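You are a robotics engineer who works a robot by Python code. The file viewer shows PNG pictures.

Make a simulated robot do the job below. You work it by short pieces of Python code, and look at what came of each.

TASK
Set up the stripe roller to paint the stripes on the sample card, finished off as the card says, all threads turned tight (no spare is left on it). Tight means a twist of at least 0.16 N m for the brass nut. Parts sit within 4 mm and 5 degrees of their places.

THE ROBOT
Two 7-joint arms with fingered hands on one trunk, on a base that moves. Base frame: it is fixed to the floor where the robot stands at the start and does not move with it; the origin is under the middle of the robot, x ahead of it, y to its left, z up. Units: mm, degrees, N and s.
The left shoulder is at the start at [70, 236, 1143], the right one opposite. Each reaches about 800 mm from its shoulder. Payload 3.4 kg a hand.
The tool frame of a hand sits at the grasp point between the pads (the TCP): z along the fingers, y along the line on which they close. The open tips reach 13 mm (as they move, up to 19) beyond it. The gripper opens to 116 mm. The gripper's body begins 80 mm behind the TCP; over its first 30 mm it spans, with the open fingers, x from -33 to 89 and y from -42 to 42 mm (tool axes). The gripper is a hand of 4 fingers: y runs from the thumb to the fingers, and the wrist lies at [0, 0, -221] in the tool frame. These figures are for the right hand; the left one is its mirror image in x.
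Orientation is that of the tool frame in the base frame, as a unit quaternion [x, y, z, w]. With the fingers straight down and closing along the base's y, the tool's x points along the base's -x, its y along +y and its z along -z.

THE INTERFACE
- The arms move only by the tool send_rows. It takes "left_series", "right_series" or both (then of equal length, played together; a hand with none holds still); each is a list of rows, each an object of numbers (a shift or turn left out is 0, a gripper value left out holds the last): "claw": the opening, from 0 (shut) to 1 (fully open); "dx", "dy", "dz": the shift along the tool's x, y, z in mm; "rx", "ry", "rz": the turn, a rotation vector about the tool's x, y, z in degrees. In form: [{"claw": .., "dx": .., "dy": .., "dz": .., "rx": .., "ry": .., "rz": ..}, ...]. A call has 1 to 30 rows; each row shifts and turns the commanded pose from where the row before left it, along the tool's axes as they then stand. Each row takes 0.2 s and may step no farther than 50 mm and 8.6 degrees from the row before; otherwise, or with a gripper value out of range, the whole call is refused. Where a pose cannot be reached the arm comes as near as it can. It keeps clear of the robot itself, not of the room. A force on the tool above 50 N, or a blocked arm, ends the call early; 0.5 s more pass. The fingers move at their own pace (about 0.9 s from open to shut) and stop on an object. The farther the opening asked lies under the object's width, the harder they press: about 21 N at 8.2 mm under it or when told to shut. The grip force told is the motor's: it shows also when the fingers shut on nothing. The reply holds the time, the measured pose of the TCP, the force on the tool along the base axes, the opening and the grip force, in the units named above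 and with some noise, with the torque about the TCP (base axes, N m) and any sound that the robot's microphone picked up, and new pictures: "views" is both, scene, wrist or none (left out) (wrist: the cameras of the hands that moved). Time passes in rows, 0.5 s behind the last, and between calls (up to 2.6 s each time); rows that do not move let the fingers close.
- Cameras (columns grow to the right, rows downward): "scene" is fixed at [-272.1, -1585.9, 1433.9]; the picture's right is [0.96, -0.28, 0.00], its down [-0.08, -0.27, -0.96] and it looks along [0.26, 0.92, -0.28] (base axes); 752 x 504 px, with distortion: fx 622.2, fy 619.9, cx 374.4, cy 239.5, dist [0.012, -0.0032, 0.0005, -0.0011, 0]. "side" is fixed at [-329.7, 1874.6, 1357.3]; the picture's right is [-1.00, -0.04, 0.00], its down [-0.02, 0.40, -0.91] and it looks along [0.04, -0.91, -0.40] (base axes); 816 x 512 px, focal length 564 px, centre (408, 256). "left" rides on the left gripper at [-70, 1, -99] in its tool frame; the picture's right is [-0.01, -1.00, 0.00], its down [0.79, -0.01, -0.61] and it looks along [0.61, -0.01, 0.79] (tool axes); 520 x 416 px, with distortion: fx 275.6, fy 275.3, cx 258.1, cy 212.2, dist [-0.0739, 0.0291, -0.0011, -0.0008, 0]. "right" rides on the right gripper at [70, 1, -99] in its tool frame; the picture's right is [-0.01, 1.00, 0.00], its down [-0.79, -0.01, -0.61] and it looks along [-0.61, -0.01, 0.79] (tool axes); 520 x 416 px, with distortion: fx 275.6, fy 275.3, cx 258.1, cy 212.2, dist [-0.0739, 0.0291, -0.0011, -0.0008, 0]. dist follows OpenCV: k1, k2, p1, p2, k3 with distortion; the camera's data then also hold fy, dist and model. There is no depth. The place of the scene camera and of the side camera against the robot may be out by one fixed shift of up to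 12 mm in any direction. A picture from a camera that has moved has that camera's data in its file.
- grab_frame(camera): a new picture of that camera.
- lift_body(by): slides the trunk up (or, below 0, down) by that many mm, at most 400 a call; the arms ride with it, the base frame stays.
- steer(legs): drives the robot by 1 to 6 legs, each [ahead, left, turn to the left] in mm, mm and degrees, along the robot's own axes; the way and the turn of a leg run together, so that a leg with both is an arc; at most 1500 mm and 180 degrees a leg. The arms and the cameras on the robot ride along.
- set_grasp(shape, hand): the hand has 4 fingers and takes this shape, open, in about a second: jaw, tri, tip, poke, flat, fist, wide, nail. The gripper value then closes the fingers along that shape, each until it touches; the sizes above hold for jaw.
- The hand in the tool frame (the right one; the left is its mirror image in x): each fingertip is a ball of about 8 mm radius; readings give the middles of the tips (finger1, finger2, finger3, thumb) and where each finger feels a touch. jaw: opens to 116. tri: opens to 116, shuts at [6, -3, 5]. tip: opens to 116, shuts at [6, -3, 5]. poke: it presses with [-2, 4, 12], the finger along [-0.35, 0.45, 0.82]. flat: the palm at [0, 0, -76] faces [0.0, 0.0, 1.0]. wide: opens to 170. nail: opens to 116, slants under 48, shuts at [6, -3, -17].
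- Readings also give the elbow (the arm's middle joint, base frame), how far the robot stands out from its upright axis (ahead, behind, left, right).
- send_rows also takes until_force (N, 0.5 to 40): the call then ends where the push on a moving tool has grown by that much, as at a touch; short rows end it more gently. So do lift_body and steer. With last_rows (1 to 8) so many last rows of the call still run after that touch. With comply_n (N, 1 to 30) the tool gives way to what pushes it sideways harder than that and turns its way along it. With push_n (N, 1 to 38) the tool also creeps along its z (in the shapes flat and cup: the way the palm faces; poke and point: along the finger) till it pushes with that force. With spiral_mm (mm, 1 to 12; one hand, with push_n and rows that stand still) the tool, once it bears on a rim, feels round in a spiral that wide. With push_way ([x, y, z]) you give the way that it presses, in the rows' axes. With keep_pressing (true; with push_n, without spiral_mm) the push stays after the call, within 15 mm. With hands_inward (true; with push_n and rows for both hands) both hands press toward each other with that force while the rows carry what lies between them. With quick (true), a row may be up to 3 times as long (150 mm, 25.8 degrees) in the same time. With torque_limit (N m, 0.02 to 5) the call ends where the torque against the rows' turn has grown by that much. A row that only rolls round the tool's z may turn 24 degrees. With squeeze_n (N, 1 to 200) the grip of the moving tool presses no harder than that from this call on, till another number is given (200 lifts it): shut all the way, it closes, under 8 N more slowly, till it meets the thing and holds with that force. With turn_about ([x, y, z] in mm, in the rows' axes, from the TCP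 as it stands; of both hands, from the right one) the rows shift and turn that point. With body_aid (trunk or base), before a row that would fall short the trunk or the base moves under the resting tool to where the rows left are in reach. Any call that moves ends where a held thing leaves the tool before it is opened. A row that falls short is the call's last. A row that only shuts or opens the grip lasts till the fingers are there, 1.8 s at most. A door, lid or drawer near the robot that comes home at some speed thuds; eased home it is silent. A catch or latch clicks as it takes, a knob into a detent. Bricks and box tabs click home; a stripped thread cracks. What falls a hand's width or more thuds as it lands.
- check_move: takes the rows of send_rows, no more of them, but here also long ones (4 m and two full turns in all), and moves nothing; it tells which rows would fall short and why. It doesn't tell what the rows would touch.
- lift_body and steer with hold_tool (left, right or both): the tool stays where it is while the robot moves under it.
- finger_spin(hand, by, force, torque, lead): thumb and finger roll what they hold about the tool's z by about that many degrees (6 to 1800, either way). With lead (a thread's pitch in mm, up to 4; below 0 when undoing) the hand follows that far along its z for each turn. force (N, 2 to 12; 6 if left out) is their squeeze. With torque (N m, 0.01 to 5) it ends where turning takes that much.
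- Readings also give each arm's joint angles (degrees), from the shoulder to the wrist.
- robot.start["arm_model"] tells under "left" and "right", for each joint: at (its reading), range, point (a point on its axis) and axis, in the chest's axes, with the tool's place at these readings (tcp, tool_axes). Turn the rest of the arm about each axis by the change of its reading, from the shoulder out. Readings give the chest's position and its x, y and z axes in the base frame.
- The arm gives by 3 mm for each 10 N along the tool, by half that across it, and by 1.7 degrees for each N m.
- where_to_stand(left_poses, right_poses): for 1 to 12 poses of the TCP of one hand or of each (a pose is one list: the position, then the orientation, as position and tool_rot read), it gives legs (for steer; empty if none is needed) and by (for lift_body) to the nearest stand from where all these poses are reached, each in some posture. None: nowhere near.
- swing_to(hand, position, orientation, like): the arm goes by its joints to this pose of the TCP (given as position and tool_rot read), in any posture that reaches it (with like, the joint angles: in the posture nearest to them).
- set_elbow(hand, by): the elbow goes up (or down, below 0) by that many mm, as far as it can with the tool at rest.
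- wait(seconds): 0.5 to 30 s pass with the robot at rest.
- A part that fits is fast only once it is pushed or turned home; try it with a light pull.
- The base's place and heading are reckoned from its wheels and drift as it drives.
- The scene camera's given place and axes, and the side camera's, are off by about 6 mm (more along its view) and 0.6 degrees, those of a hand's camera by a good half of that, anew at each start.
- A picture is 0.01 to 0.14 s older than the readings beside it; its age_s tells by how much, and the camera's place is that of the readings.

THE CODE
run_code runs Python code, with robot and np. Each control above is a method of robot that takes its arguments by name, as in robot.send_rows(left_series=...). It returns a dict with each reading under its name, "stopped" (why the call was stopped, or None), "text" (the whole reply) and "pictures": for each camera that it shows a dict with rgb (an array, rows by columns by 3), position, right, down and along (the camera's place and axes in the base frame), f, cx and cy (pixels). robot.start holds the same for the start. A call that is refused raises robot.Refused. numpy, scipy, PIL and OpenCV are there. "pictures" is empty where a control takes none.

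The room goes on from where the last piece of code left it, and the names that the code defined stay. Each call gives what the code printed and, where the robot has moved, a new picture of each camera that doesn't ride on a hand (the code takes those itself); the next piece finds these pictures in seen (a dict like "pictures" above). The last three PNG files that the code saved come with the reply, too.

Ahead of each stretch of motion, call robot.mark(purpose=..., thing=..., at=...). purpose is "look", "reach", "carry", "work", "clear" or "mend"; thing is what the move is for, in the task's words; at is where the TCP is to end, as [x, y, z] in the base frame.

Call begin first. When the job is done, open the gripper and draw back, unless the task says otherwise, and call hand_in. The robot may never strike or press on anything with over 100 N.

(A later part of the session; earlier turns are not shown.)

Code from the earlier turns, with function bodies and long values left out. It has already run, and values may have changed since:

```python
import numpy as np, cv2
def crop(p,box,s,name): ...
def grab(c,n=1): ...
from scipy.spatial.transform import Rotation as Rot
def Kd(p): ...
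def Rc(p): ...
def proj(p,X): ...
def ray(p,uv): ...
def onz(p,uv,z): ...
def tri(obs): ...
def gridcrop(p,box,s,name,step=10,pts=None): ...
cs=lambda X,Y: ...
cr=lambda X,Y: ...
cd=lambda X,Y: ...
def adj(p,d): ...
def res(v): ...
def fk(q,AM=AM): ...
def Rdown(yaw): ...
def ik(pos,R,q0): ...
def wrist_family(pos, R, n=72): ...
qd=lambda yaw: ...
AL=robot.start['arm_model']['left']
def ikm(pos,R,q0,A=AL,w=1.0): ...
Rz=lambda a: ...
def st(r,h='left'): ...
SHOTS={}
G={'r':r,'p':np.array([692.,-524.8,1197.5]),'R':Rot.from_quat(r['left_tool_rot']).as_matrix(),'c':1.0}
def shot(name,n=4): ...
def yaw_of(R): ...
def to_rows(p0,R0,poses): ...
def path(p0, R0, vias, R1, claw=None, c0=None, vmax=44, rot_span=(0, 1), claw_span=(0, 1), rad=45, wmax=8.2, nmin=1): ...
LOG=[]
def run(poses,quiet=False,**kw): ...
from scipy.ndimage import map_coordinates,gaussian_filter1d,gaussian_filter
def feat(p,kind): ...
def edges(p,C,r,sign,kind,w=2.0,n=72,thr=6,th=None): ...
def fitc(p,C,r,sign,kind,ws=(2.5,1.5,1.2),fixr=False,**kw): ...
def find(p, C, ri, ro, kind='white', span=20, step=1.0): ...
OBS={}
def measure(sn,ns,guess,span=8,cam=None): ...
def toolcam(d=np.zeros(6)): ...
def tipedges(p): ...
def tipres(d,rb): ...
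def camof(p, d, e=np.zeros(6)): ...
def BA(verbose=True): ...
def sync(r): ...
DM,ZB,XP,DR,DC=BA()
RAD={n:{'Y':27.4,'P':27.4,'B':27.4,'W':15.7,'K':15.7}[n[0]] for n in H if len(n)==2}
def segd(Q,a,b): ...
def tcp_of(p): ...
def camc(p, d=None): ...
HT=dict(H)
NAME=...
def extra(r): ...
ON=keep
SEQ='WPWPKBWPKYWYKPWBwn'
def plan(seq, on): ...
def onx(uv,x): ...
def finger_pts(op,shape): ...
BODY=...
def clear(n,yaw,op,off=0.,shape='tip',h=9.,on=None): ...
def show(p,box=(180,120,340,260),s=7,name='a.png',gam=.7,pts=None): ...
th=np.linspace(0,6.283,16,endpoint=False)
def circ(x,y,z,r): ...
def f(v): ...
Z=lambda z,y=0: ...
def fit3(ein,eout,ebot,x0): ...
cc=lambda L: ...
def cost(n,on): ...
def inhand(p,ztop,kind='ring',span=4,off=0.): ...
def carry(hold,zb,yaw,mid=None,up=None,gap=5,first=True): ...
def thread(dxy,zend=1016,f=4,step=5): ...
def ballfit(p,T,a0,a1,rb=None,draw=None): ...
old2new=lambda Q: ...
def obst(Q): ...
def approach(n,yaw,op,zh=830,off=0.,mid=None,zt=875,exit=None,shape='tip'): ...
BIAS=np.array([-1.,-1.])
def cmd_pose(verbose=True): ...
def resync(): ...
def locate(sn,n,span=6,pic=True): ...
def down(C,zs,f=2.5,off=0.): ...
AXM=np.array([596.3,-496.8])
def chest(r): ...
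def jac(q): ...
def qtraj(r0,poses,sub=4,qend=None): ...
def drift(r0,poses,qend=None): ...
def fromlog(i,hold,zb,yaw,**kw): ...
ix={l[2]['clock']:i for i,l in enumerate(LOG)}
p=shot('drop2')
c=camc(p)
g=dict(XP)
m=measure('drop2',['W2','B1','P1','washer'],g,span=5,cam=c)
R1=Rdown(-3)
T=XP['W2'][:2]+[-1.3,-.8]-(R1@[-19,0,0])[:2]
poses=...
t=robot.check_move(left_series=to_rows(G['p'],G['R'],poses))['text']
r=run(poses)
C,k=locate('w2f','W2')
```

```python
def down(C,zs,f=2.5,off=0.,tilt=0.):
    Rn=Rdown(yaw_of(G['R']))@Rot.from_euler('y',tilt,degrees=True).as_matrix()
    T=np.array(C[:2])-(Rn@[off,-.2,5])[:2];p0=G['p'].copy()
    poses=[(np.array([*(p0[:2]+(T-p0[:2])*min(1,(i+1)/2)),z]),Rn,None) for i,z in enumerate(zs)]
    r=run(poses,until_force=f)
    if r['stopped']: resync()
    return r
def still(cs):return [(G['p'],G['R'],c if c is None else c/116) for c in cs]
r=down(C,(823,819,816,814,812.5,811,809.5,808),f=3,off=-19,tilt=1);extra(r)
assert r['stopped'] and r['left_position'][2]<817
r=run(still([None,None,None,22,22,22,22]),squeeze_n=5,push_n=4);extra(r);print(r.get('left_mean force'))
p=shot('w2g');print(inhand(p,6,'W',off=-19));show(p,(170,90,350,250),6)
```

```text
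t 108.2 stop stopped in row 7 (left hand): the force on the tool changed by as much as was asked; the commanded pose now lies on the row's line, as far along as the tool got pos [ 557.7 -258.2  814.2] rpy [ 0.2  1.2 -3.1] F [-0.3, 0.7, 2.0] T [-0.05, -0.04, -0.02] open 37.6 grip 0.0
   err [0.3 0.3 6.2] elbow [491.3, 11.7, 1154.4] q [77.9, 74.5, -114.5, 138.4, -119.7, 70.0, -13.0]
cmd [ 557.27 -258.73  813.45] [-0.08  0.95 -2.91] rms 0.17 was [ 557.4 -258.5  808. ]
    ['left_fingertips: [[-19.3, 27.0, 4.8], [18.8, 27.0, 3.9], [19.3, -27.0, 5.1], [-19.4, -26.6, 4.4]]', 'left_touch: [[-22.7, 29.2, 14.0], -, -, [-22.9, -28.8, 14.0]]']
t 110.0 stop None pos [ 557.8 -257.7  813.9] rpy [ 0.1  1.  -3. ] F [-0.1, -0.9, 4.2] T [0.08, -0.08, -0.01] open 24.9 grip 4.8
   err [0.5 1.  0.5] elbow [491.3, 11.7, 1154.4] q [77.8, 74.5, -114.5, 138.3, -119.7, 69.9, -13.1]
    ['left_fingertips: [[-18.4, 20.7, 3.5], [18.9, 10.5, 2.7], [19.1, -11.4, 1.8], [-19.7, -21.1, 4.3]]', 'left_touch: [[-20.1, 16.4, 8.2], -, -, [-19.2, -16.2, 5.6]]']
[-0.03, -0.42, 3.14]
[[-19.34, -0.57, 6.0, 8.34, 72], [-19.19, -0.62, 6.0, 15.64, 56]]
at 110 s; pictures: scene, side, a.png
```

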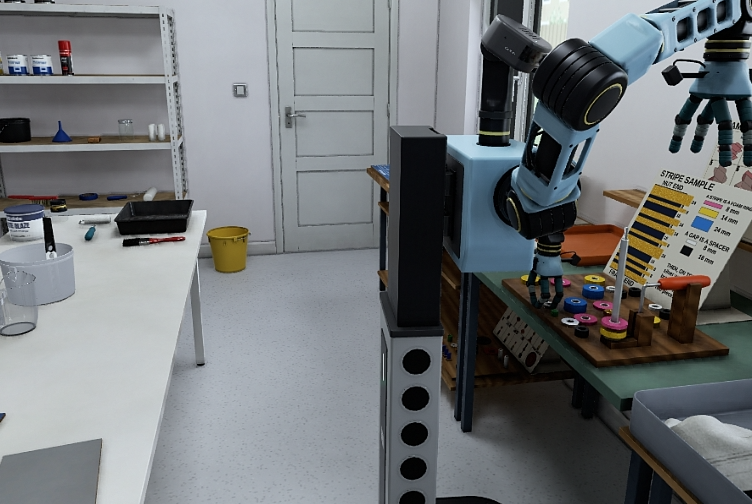

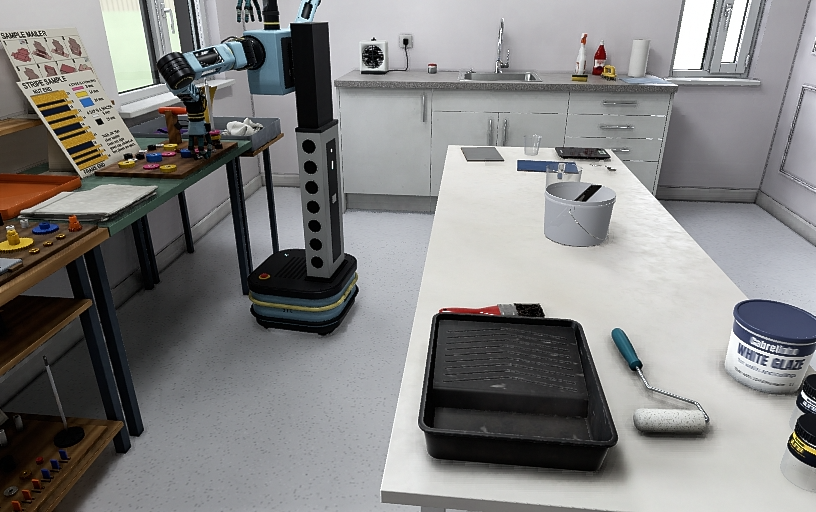

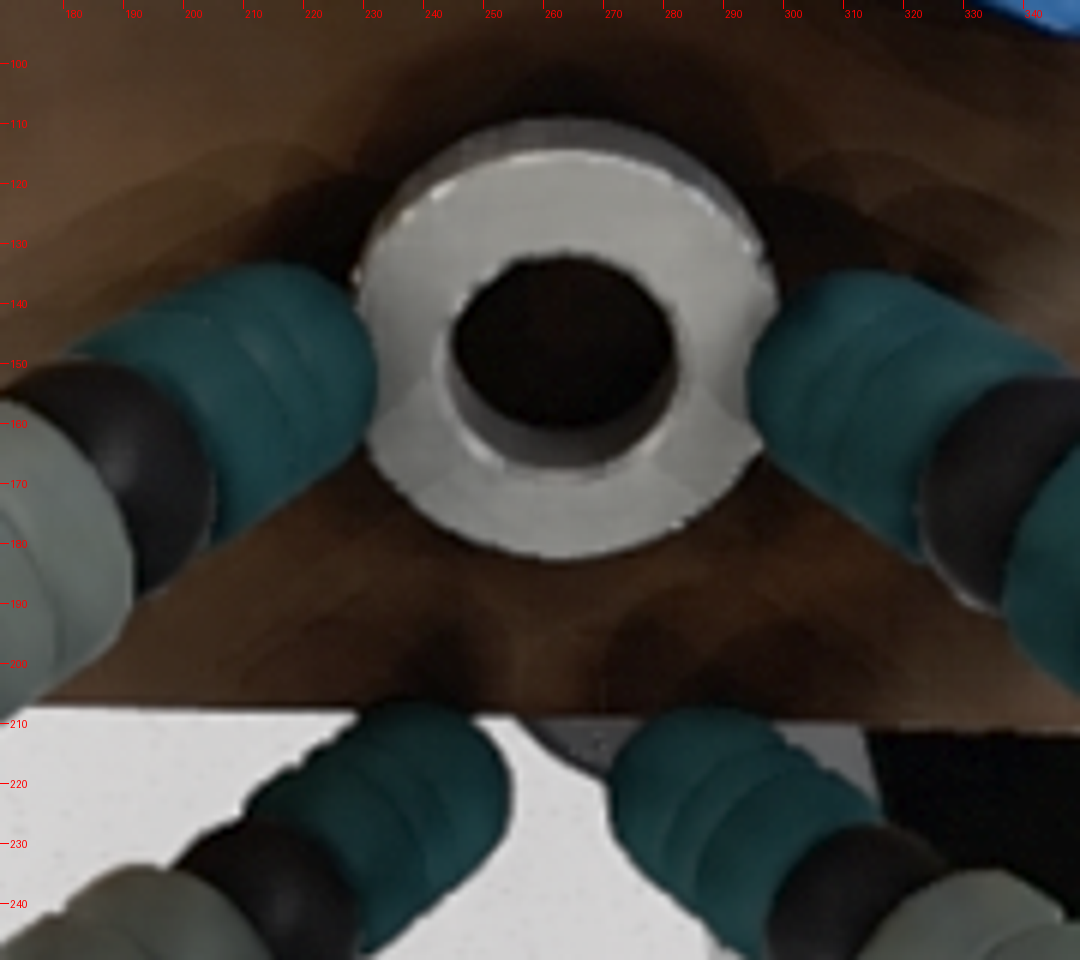

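```python
resync()
robot.mark(purpose='carry',thing='white spacer',at=[*map(float,AXM),1020])
p0=G['p'].copy()
r=run([(p0+[0,0,3],G['R'],None),(p0+[0,0,8],G['R'],None),(p0+[0,0,13],G['R'],None)]);extra(r)
p=shot('w2h');print(inhand(p,6,'W',off=-19));show(p,(170,90,350,250),6)
```

```text
cmd [ 557.16 -258.65  813.02] [-0.06  0.99 -3.02] rms 0.15 was [ 557.3 -258.7  813.4]
t 111.0 stop None pos [ 556.7 -258.6  825.8] rpy [ 0.2  1.2 -2.9] F [0.5, 0.0, -0.9] T [-0.05, 0.0, 0.01] open 24.2 grip 5.2
   err [-0.5  0.  -0.2] elbow [485.7, 14.2, 1159.0] q [79.0, 75.7, -113.3, 139.9, -117.8, 71.6, -13.5]
    ['left_fingertips: [[-18.9, 21.6, 4.9], [18.9, 10.5, 2.7], [19.1, -11.4, 1.8], [-19.7, -21.1, 4.3]]', 'left_touch: [[-19.3, 14.9, 5.7], -, -, [-18.6, -14.4, 5.1]]']
[[-19.55, -0.16, 5.99, 8.34, 70], [-19.34, -0.24, 5.99, 15.62, 54]]
at 111 s; pictures: scene, side, a.png
```

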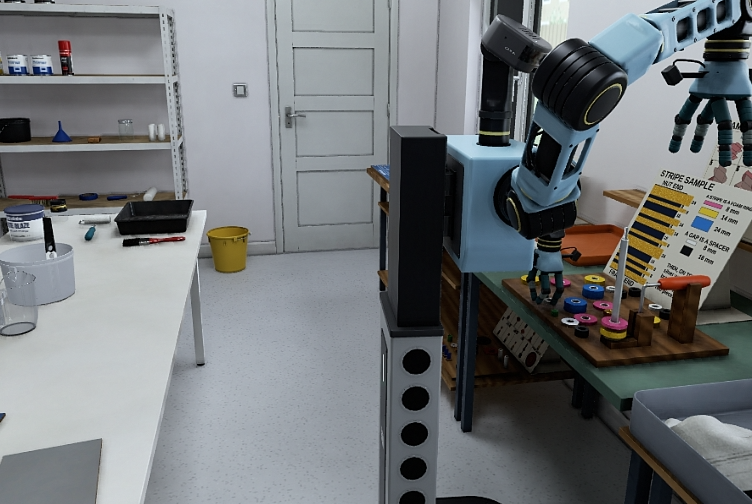

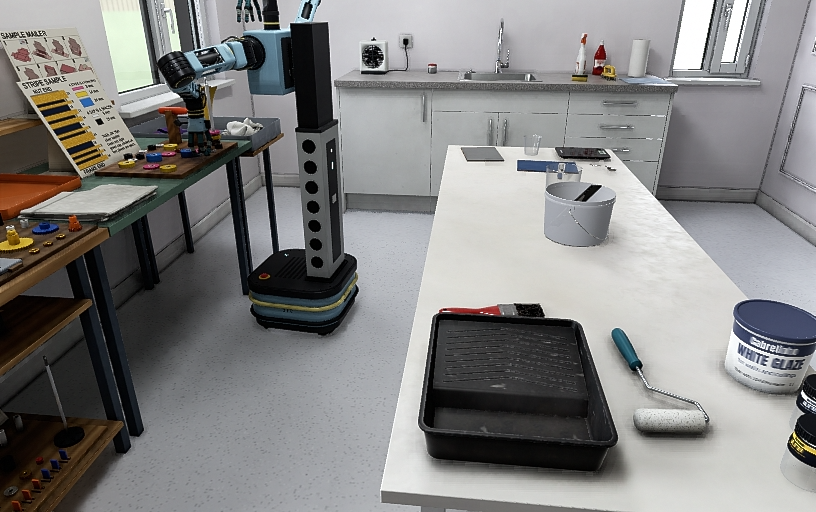

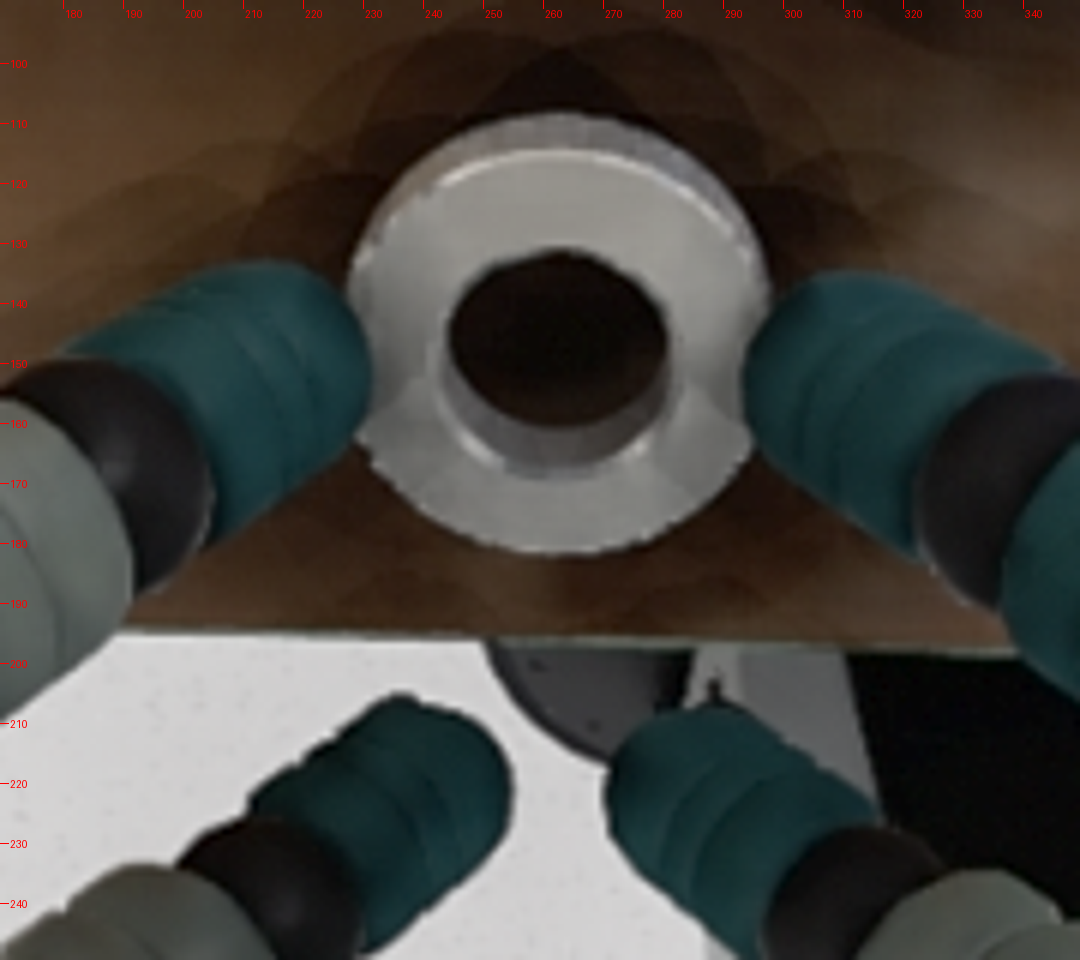

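```python
def spath(p0,R0,vias,R1,vmax=18,ramp=4,rad=55,rot_span=(0.05,.9),wmax=5):
    W=[np.array(p0,float)]+[np.array(v,float) for v in vias];pts=[W[0]]
    for i in range(1,len(W)-1):
        a,b,c=W[i-1],W[i],W[i+1];la,lc=np.linalg.norm(a-b),np.linalg.norm(c-b)
        ra=min(rad,la*(.5 if i>1 else .9));rc=min(rad,lc*(.5 if i<len(W)-2 else .9))
        A=b+(a-b)/la*ra;C=b+(c-b)/lc*rc
        for t in np.linspace(0,1,20):pts.append((1-t)**2*A+2*t*(1-t)*b+t*t*C)
    pts.append(W[-1]);pts=np.array(pts)
    s=np.r_[0,np.cumsum(np.linalg.norm(np.diff(pts,axis=0),axis=1)+1e-9)];Lt=s[-1];w=Rot.from_matrix(R0.T@R1).as_rotvec()
    for n in range(2,31):
        k=np.arange(n);v=np.sin(np.pi/2*np.minimum(1,np.minimum(k+1,n-k)/(ramp+1)))**1.5;u=np.cumsum(v)/v.sum()
        ur=np.clip((u-rot_span[0])/(rot_span[1]-rot_span[0]),0,1)
        if np.diff(np.r_[0,u]).max()*Lt<=vmax and np.diff(np.r_[0,ur]).max()*np.degrees(np.linalg.norm(w))<=wmax:break
    return [(np.array([np.interp(ui*Lt,s,pts[:,k]) for k in range(3)]),R0@Rot.from_rotvec(w*uri).as_matrix(),None) for ui,uri in zip(u,ur)]
def ok(poses):
    t=robot.check_move(left_series=to_rows(G['p'],G['R'],poses))['text'].split('\n')[0];assert t.startswith('every row'),t
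Rt=lambda y,t:Rdown(y)@Rot.from_euler('y',t,degrees=True).as_matrix()
p0=G['p'].copy()
poses=spath(p0,G['R'],[[p0[0]+6,p0[1]-8,862],[590,-365,915]],Rt(3,1),vmax=18,ramp=3);print(len(poses));ok(poses)
r=run(poses);extra(r)
p=shot('w2i');print(inhand(p,6,'W',off=-19));show(p,(170,90,350,250),6)
```

```text
11
t 113.6 stop None pos [ 590.9 -365.9  914.8] rpy [0.1 1.3 2.9] F [0.5, 0.3, 0.0] T [-0.02, -0.02, -0.01] open 24.0 grip 4.8
   err [ 0.9 -0.9 -0.2] elbow [574.5, -62.9, 1178.6] q [88.0, 51.8, -99.3, 132.9, -97.3, 83.0, 4.4]
    ['left_fingertips: [[-18.9, 21.6, 4.9], [18.9, 10.5, 2.7], [19.1, -11.4, 1.8], [-19.7, -21.1, 4.3]]', 'left_touch: [[-19.1, 14.9, 6.9], -, -, [-18.7, -14.9, 6.3]]']
[[-19.32, -0.19, 5.99, 7.98, 47], [-19.7, -0.26, 5.99, 15.63, 44]]
at 114 s; pictures: scene, side, a.png
```

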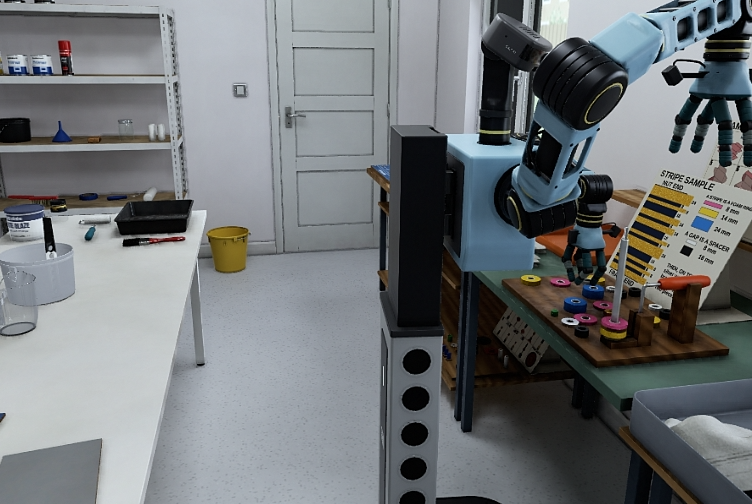

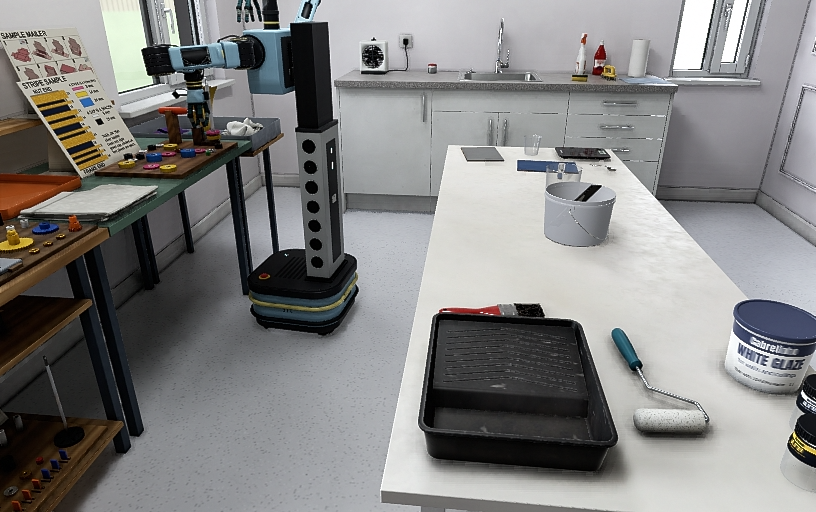

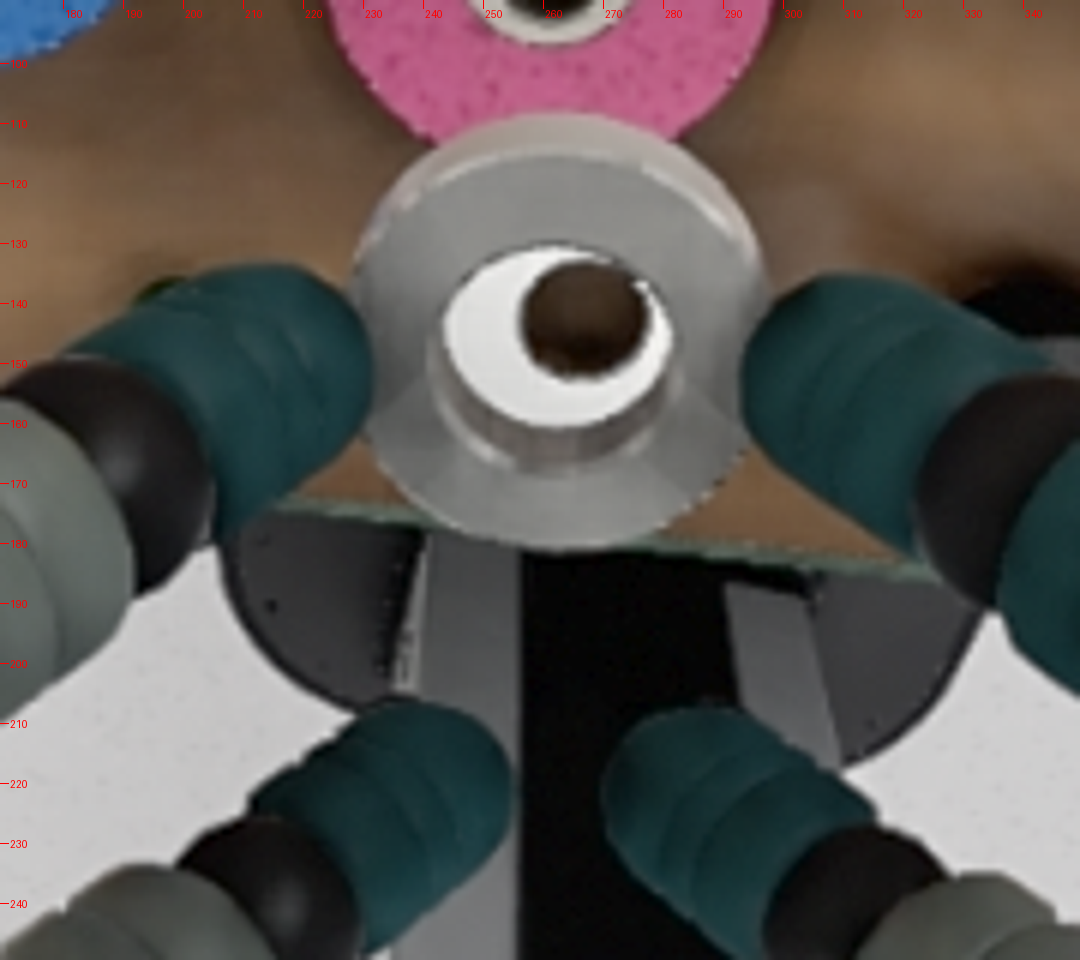

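```python
c=camc(SHOTS['drop2']);f=fitc(c,[*XP['nut'][:2],814.3],4.9,1,'Y');print(f['C'],f['r']);e=edges(c,f['C'],14,-1,'Y',w=3);print(np.percentile(np.linalg.norm(onz(c,e,814.3)[:,:2]-f['C'][:2],axis=1),[5,50,95]))
NUT=np.array([691.3,-353.6]);R1=Rt(10,1);hold=(-19.4,-.2)
T=NUT-(R1@[*hold,10])[:2]
robot.mark(purpose='mend',thing='white spacer',at=[*map(float,T),826])
poses=spath(G['p'],G['R'],[[*T,868],[*T,842]],R1,vmax=26,ramp=2,rad=30);print(len(poses));ok(poses)
r=run(poses);extra(r)
p=shot('w2j');print(inhand(p,6,'W',off=-19));c=camc(p)
show(p,(170,60,350,250),6,pts=proj(c,np.c_[NUT[0]+4.9*np.cos(th),NUT[1]+4.9*np.sin(th),814+0*th]))
```

```text
[ 690.853844   -353.17749862  814.3       ] 4.904278040036322
[13.48152645 13.97781054 14.59125269]
7
t 115.6 stop None pos [ 673.  -355.9  842.5] rpy [0.2 1.  9.9] F [0.0, 0.4, -0.1] T [0.03, -0.03, -0.01] open 23.8 grip 5.0
   err [0.7 0.8 0.5] elbow [581.6, -76.6, 1148.9] q [80.3, 47.9, -102.0, 112.1, -102.7, 75.0, -3.7]
    ['left_fingertips: [[-19.2, 19.7, 4.2], [18.9, 10.5, 2.7], [19.1, -11.4, 1.8], [-19.7, -21.1, 4.3]]', 'left_touch: [[-18.8, 15.0, 7.4], -, -, [-18.0, -14.9, 6.0]]']
[[-20.05, -0.55, 5.98, 8.36, 67], [-19.82, -0.5, 5.99, 15.45, 49]]
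at 116 s; pictures: scene, side, a.png
```

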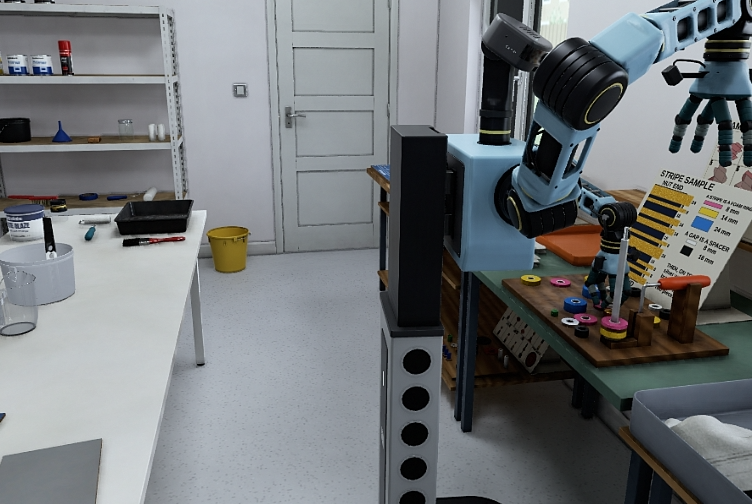

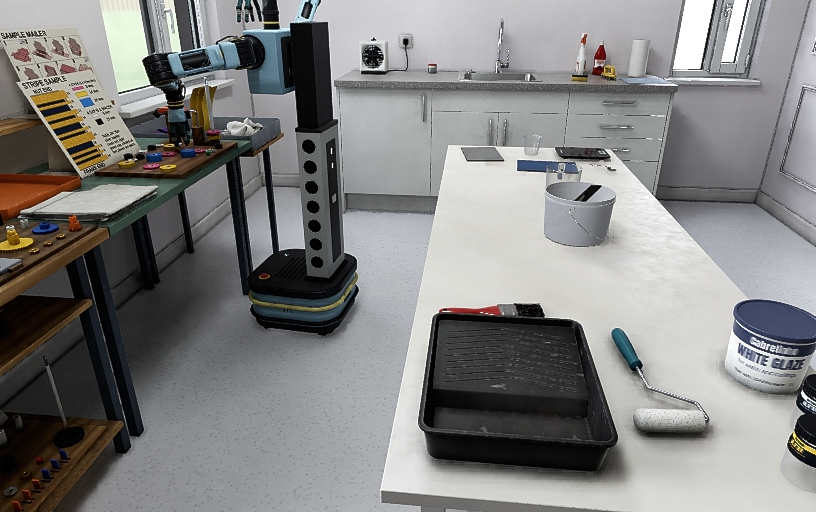

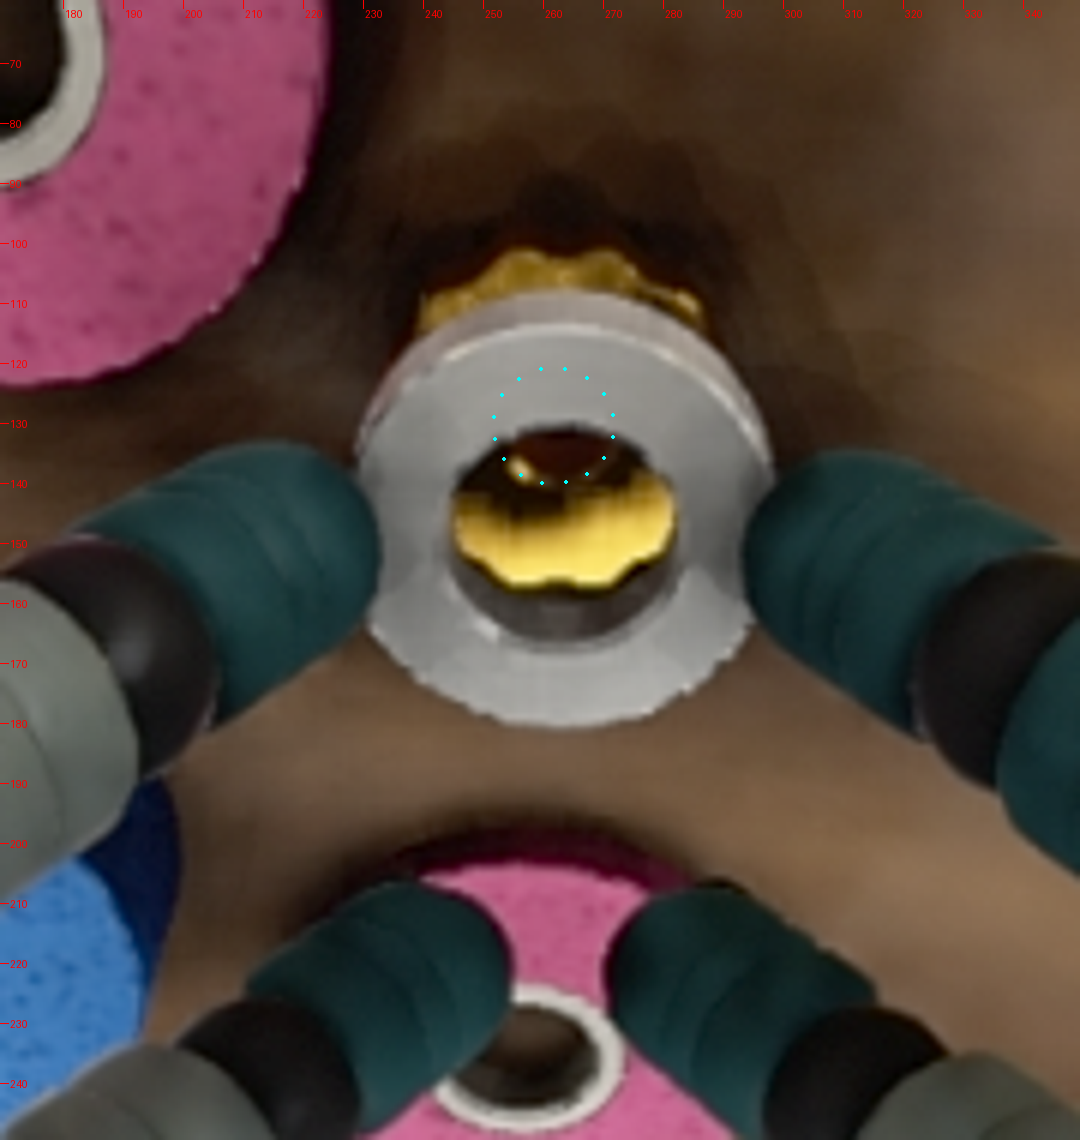

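```python
import inspect
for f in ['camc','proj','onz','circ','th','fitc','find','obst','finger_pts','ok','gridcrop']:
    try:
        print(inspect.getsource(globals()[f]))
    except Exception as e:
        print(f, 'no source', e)
print(BODY, HT, RAD, BIAS, AXM, NUT, NAME, SEQ)
p=shot('h0')
show(p,(60,20,460,340),2,'a.png')
```

```text
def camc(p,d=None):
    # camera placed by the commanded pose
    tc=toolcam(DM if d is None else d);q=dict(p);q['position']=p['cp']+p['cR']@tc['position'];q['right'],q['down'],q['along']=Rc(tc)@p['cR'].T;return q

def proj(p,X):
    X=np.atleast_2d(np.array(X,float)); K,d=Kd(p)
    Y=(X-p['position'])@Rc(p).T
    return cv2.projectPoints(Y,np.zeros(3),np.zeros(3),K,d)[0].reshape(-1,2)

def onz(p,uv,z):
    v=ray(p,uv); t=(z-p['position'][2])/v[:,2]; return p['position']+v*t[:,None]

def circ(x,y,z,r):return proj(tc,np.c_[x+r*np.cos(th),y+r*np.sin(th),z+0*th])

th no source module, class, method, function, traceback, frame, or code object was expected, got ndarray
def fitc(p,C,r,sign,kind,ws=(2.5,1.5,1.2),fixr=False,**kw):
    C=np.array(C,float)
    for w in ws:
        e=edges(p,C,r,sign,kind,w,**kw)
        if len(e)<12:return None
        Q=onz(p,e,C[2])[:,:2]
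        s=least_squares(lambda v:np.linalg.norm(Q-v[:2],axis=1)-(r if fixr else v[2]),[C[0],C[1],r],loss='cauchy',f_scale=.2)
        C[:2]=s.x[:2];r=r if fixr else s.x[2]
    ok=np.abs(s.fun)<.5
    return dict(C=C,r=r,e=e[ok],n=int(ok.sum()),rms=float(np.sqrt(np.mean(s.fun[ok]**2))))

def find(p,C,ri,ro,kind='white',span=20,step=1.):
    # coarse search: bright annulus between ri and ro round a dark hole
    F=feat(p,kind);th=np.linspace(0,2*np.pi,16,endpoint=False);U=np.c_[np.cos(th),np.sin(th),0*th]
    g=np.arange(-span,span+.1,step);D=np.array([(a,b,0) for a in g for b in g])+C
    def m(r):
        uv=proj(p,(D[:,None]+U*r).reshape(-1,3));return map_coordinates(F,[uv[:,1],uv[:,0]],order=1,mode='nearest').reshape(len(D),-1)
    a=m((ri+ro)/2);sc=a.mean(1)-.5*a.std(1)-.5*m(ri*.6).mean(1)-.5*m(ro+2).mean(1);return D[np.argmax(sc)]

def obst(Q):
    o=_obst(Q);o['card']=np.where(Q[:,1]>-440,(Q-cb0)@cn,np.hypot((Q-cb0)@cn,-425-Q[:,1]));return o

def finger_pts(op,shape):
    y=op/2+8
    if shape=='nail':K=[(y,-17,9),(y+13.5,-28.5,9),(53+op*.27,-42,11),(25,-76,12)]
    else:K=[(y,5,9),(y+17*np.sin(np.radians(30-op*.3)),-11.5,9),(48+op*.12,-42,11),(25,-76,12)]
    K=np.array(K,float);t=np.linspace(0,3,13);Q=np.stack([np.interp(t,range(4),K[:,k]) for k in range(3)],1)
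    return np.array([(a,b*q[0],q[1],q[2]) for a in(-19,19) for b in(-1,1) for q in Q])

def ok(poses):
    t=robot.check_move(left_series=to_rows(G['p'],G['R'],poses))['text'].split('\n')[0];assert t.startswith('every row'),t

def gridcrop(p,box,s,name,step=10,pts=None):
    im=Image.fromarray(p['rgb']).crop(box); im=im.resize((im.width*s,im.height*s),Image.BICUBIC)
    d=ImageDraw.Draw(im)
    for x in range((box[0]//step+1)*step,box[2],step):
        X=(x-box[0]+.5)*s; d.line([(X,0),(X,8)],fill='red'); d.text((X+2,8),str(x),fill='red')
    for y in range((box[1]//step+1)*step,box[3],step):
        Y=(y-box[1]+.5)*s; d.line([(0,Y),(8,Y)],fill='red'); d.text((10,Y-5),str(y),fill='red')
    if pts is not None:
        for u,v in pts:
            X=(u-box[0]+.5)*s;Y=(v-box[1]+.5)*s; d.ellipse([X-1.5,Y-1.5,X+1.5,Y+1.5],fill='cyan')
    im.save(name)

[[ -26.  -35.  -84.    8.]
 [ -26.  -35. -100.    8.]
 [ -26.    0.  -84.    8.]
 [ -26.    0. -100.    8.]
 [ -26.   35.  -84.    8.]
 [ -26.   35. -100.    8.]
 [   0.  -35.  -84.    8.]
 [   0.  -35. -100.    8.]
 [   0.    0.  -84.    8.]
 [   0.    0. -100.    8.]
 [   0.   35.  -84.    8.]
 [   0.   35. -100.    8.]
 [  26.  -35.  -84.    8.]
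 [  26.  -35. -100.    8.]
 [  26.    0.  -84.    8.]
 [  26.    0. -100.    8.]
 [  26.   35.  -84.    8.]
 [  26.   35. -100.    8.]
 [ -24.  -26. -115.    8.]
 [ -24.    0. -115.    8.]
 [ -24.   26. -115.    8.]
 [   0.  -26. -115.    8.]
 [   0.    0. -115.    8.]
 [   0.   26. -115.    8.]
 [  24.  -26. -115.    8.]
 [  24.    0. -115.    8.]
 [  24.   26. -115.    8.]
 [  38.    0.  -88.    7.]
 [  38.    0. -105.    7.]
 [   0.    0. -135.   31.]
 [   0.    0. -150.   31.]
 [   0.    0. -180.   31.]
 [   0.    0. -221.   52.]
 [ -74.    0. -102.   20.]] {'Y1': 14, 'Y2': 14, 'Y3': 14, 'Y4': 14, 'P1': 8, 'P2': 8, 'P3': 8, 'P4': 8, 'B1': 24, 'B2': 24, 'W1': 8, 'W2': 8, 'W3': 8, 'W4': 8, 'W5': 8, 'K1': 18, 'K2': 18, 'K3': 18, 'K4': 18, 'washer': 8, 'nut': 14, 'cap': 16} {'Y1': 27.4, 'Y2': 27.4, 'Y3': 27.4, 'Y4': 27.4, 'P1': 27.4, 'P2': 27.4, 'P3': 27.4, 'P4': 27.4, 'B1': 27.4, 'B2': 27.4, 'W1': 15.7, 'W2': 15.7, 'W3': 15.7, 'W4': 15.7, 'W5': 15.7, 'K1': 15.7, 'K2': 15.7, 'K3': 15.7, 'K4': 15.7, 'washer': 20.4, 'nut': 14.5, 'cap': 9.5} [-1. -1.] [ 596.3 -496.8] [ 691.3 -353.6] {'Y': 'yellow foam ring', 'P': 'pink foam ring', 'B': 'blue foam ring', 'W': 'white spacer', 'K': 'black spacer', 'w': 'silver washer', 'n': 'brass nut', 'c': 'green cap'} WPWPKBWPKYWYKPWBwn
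at 116 s; pictures: a.png
```

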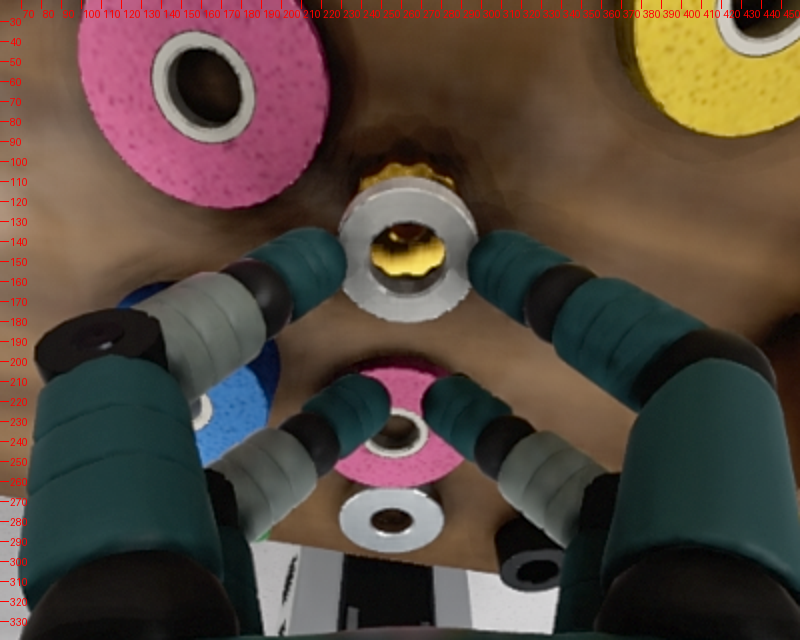

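```python
robot.mark(purpose='mend',thing='white spacer',at=[672.3,-356.7,823])
p0=G['p'].copy()
r=run([(np.array([p0[0],p0[1],z]),G['R'],None) for z in (837,833,831,829.5,828.2,827)],until_force=1.5);extra(r)
if r['stopped']:resync()
p=shot('h1');show(p,(160,60,360,260),4,'a.png')
```

```text
t 117.5 stop stopped in row 6 (left hand): the force on the tool changed by as much as was asked; the commanded pose now lies on the row's line, as far along as the tool got pos [ 670.1 -356.6  830. ] rpy [0.2 0.9 9.9] F [0.0, -0.4, -0.7] T [0.01, 0.01, 0.0] open 24.1 grip 5.3
   err [-2.2  0.1  3. ] elbow [579.7, -80.2, 1140.6] q [78.8, 47.2, -102.7, 111.1, -104.3, 73.7, -3.3]
    ['left_fingertips: [[-19.2, 19.7, 4.2], [18.9, 10.5, 2.7], [19.1, -11.4, 1.8], [-19.7, -21.1, 4.3]]', 'left_touch: [[-19.0, 15.5, 6.6], -, -, [-19.8, -15.4, 6.2]]']
cmd [ 672.21 -356.76  828.63] [ 0.05  1.   10.03] rms 0.14 was [ 672.3 -356.7  827. ]
at 118 s; pictures: scene, side, a.png
```

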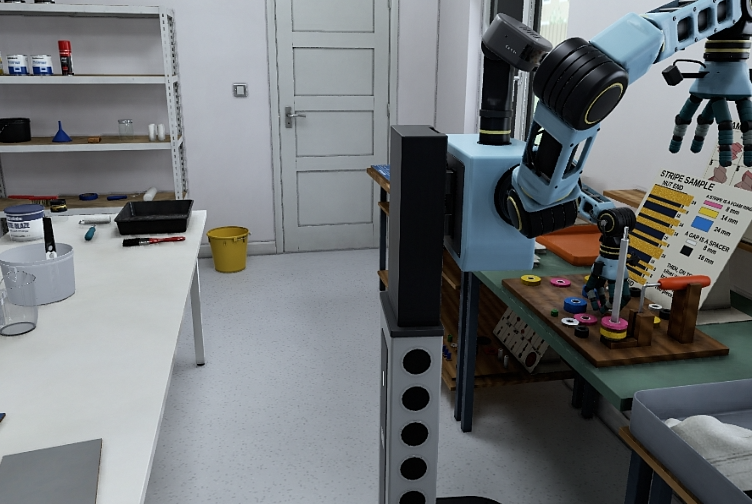

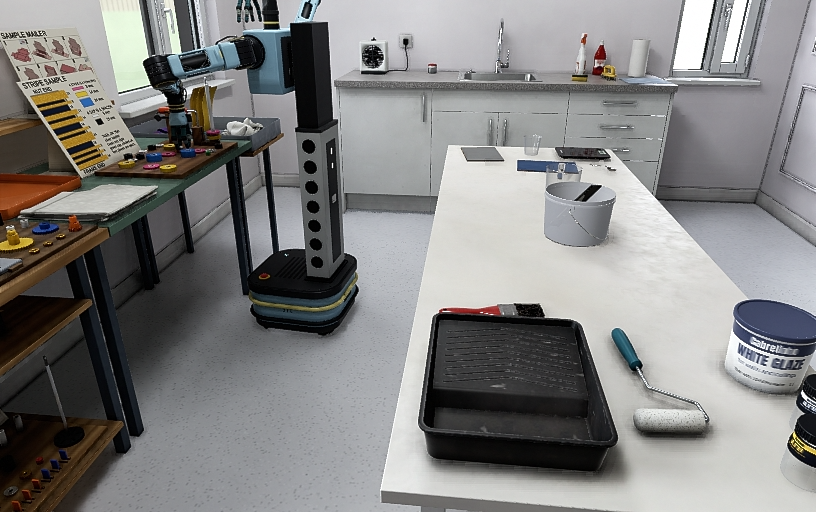

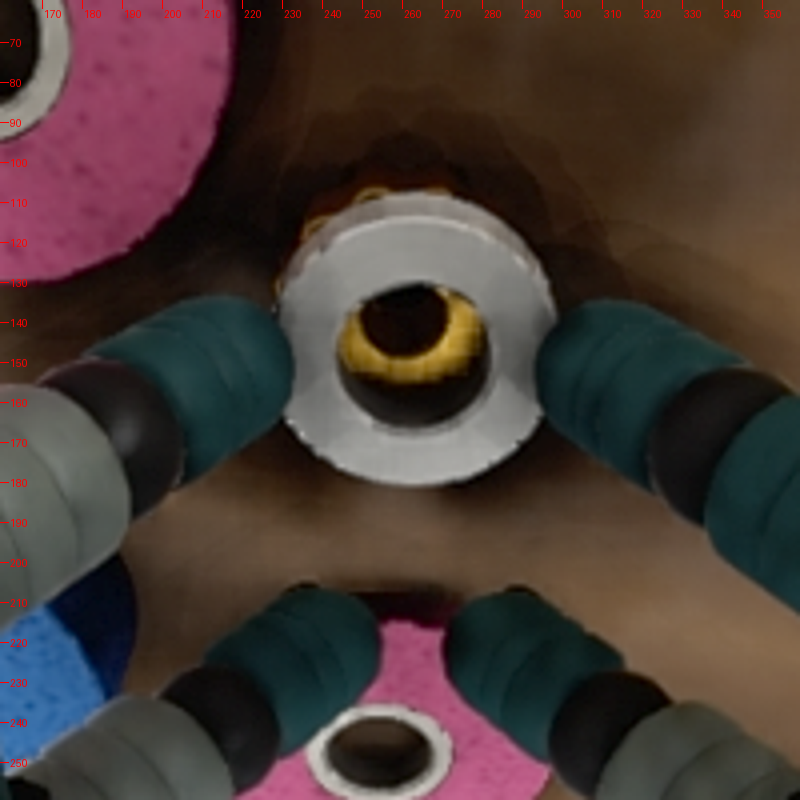

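```python
p0=G['p'].copy();R=G['R']
lo=p0+[0,0,-5.6]
r=run([(p0,R,35/116),(p0,R,None),(p0+[0,0,-3],R,None),(lo,R,None),(lo,R,None),(lo,R,20/116),(lo,R,None),(lo,R,None)],squeeze_n=7);extra(r)
p=shot('h2');show(p,(160,60,360,260),4,'a.png')
for zt in (0,1,2,3):print(zt,inhand(p,zt,'W',off=-19.6))
```

```text
t 120.7 stop None pos [ 673.1 -356.3  823.2] rpy [0.1 0.9 9.9] F [0.7, 0.4, 0.3] T [0.02, 0.0, 0.0] open 24.4 grip 7.1
   err [0.9 0.5 0.2] elbow [581.8, -83.4, 1140.1] q [78.2, 46.8, -103.0, 110.4, -104.9, 73.0, -3.5]
    ['left_fingertips: [[-19.0, 20.7, 5.7], [18.7, 9.4, 0.6], [19.3, -10.9, 0.5], [-18.6, -20.2, 3.7]]', 'left_touch: [[-18.9, 16.5, 4.9], -, -, [-19.5, -14.2, 3.5]]']
0 [[-18.96, 0.15, 0.01, 8.4, 71], [-18.55, 0.14, 0.02, 15.59, 63]]
1 [[-18.45, 0.13, 1.02, 8.49, 71], [-18.04, 0.12, 1.03, 15.75, 63]]
2 [[-17.94, 0.1, 2.03, 8.57, 71], [-17.53, 0.1, 2.04, 15.9, 62]]
3 [[-17.44, 0.08, 3.04, 8.65, 71], [-20.59, 0.06, 2.98, 14.94, 38]]
at 121 s; pictures: scene, side, a.png
```

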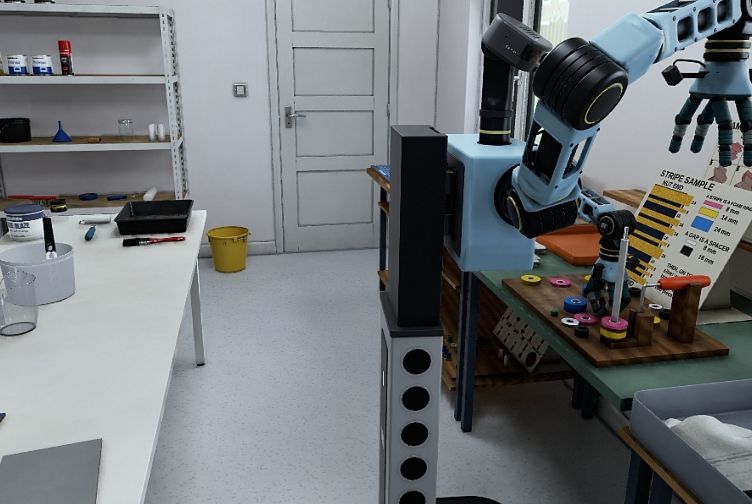

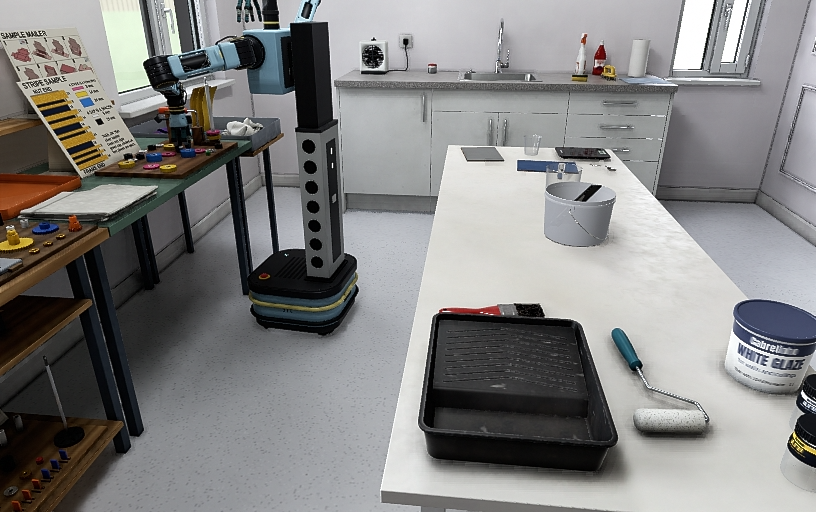

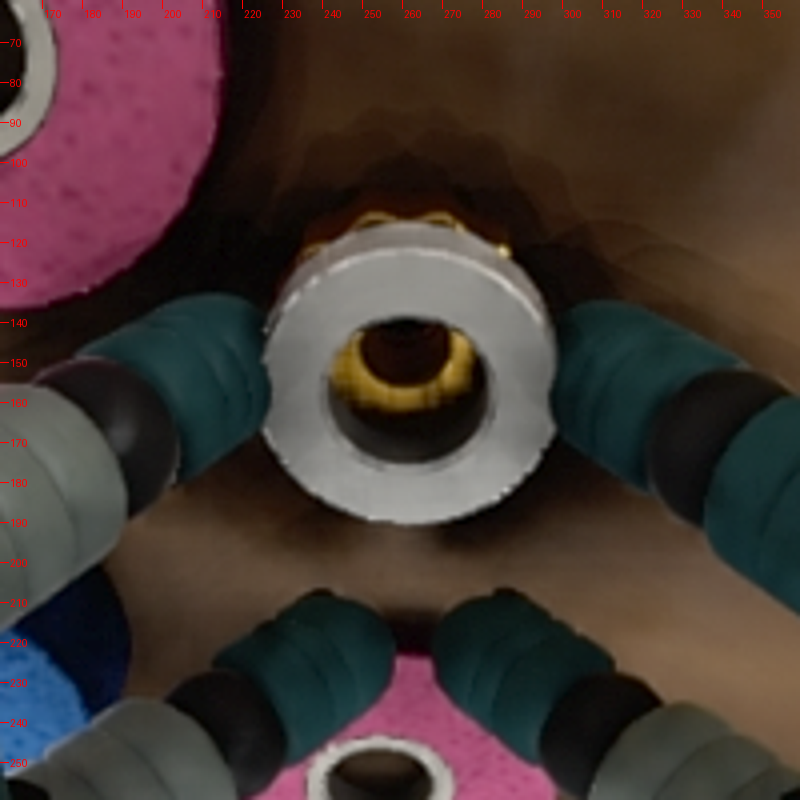

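```python
for p_,R_,r_ in LOG:
    if p_[2]>1000: print(r_['clock'],p_.round(1),round(yaw_of(R_),1),r_['left_opening'],r_['left_joint angles'])
poses,T=carry((-18.8,.15),8,10,first=True)
print(T,[q.round().tolist() for q,_,_ in poses])
```

```text
22.9 [ 597.6 -494.3 1100. ] 45.0 38.4 [132.0, 20.9, -100.3, 102.9, -50.7, 87.7, 42.4]
24.9 [ 595.2 -496.1 1067. ] 45.0 38.4 [130.7, 20.6, -103.2, 106.6, -52.8, 82.7, 44.0]
27.6 [ 595.2 -496.1 1016. ] 45.0 38.4 [126.7, 20.1, -107.0, 110.9, -58.2, 76.4, 46.6]
28.8 [ 595.2 -496.1 1016. ] 45.0 52.3 [126.7, 20.1, -107.0, 110.9, -58.2, 76.4, 46.6]
52.6 [ 576.1 -499.2 1075.5] 10.0 17.7 [111.5, 22.2, -89.8, 113.4, -68.7, 89.4, 21.4]
54.0 [ 576.3 -500.1 1016. ] 10.0 6.0 [110.3, 22.0, -90.8, 113.9, -70.3, 88.2, 21.6]
55.0 [ 576.6 -498.8 1064.8] 10.0 44.2 [110.3, 22.0, -90.8, 113.8, -70.2, 88.3, 21.6]
57.5 [ 576.6 -498.8 1025. ] 10.0 22.7 [106.8, 21.9, -94.6, 115.8, -75.5, 84.5, 22.8]
58.4 [ 576.6 -498.8 1028.5] 10.0 23.8 [107.0, 21.9, -94.3, 115.8, -75.1, 84.8, 22.9]
59.6 [ 576.6 -498.6 1015. ] 10.0 24.0 [105.9, 21.8, -95.5, 116.3, -76.7, 83.7, 23.3]
60.9 [ 575.7 -493.7 1024. ] 10.0 34.6 [106.6, 23.0, -94.6, 117.1, -75.7, 84.5, 23.0]
61.8 [ 576.6 -498.8 1023. ] 10.0 46.4 [106.5, 21.9, -94.6, 116.0, -75.8, 84.5, 23.0]
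75.4 [ 582.  -510.4 1096. ] 45.0 22.4 [110.0, 49.6, -90.0, 129.9, -70.6, 93.1, 47.4]
87.3 [ 595.9 -495.5 1096. ] 30.0 38.1 [112.8, 23.1, -88.2, 109.4, -67.1, 92.5, 37.6]
90.0 [ 596.6 -497.4 1016. ] 30.0 26.9 [108.6, 23.4, -92.1, 112.5, -72.7, 87.9, 38.8]
103.4 [ 579.  -504.7 1077.5] 25.0 0.3 [97.0, 71.7, -101.1, 131.9, -91.7, 85.1, 5.2]
(14, 'axle') 12
[ 577.81166147 -500.2123069 ] [[672.0, -357.0, 830.0], [672.0, -357.0, 847.0], [670.0, -360.0, 884.0], [665.0, -367.0, 926.0], [659.0, -377.0, 966.0], [652.0, -387.0, 1006.0], [646.0, -397.0, 1046.0], [637.0, -411.0, 1085.0], [617.0, -440.0, 1106.0], [594.0, -475.0, 1106.0], [580.0, -496.0, 1099.0], [578.0, -500.0, 1090.0]]
at 121 s; pictures: scene, side
```

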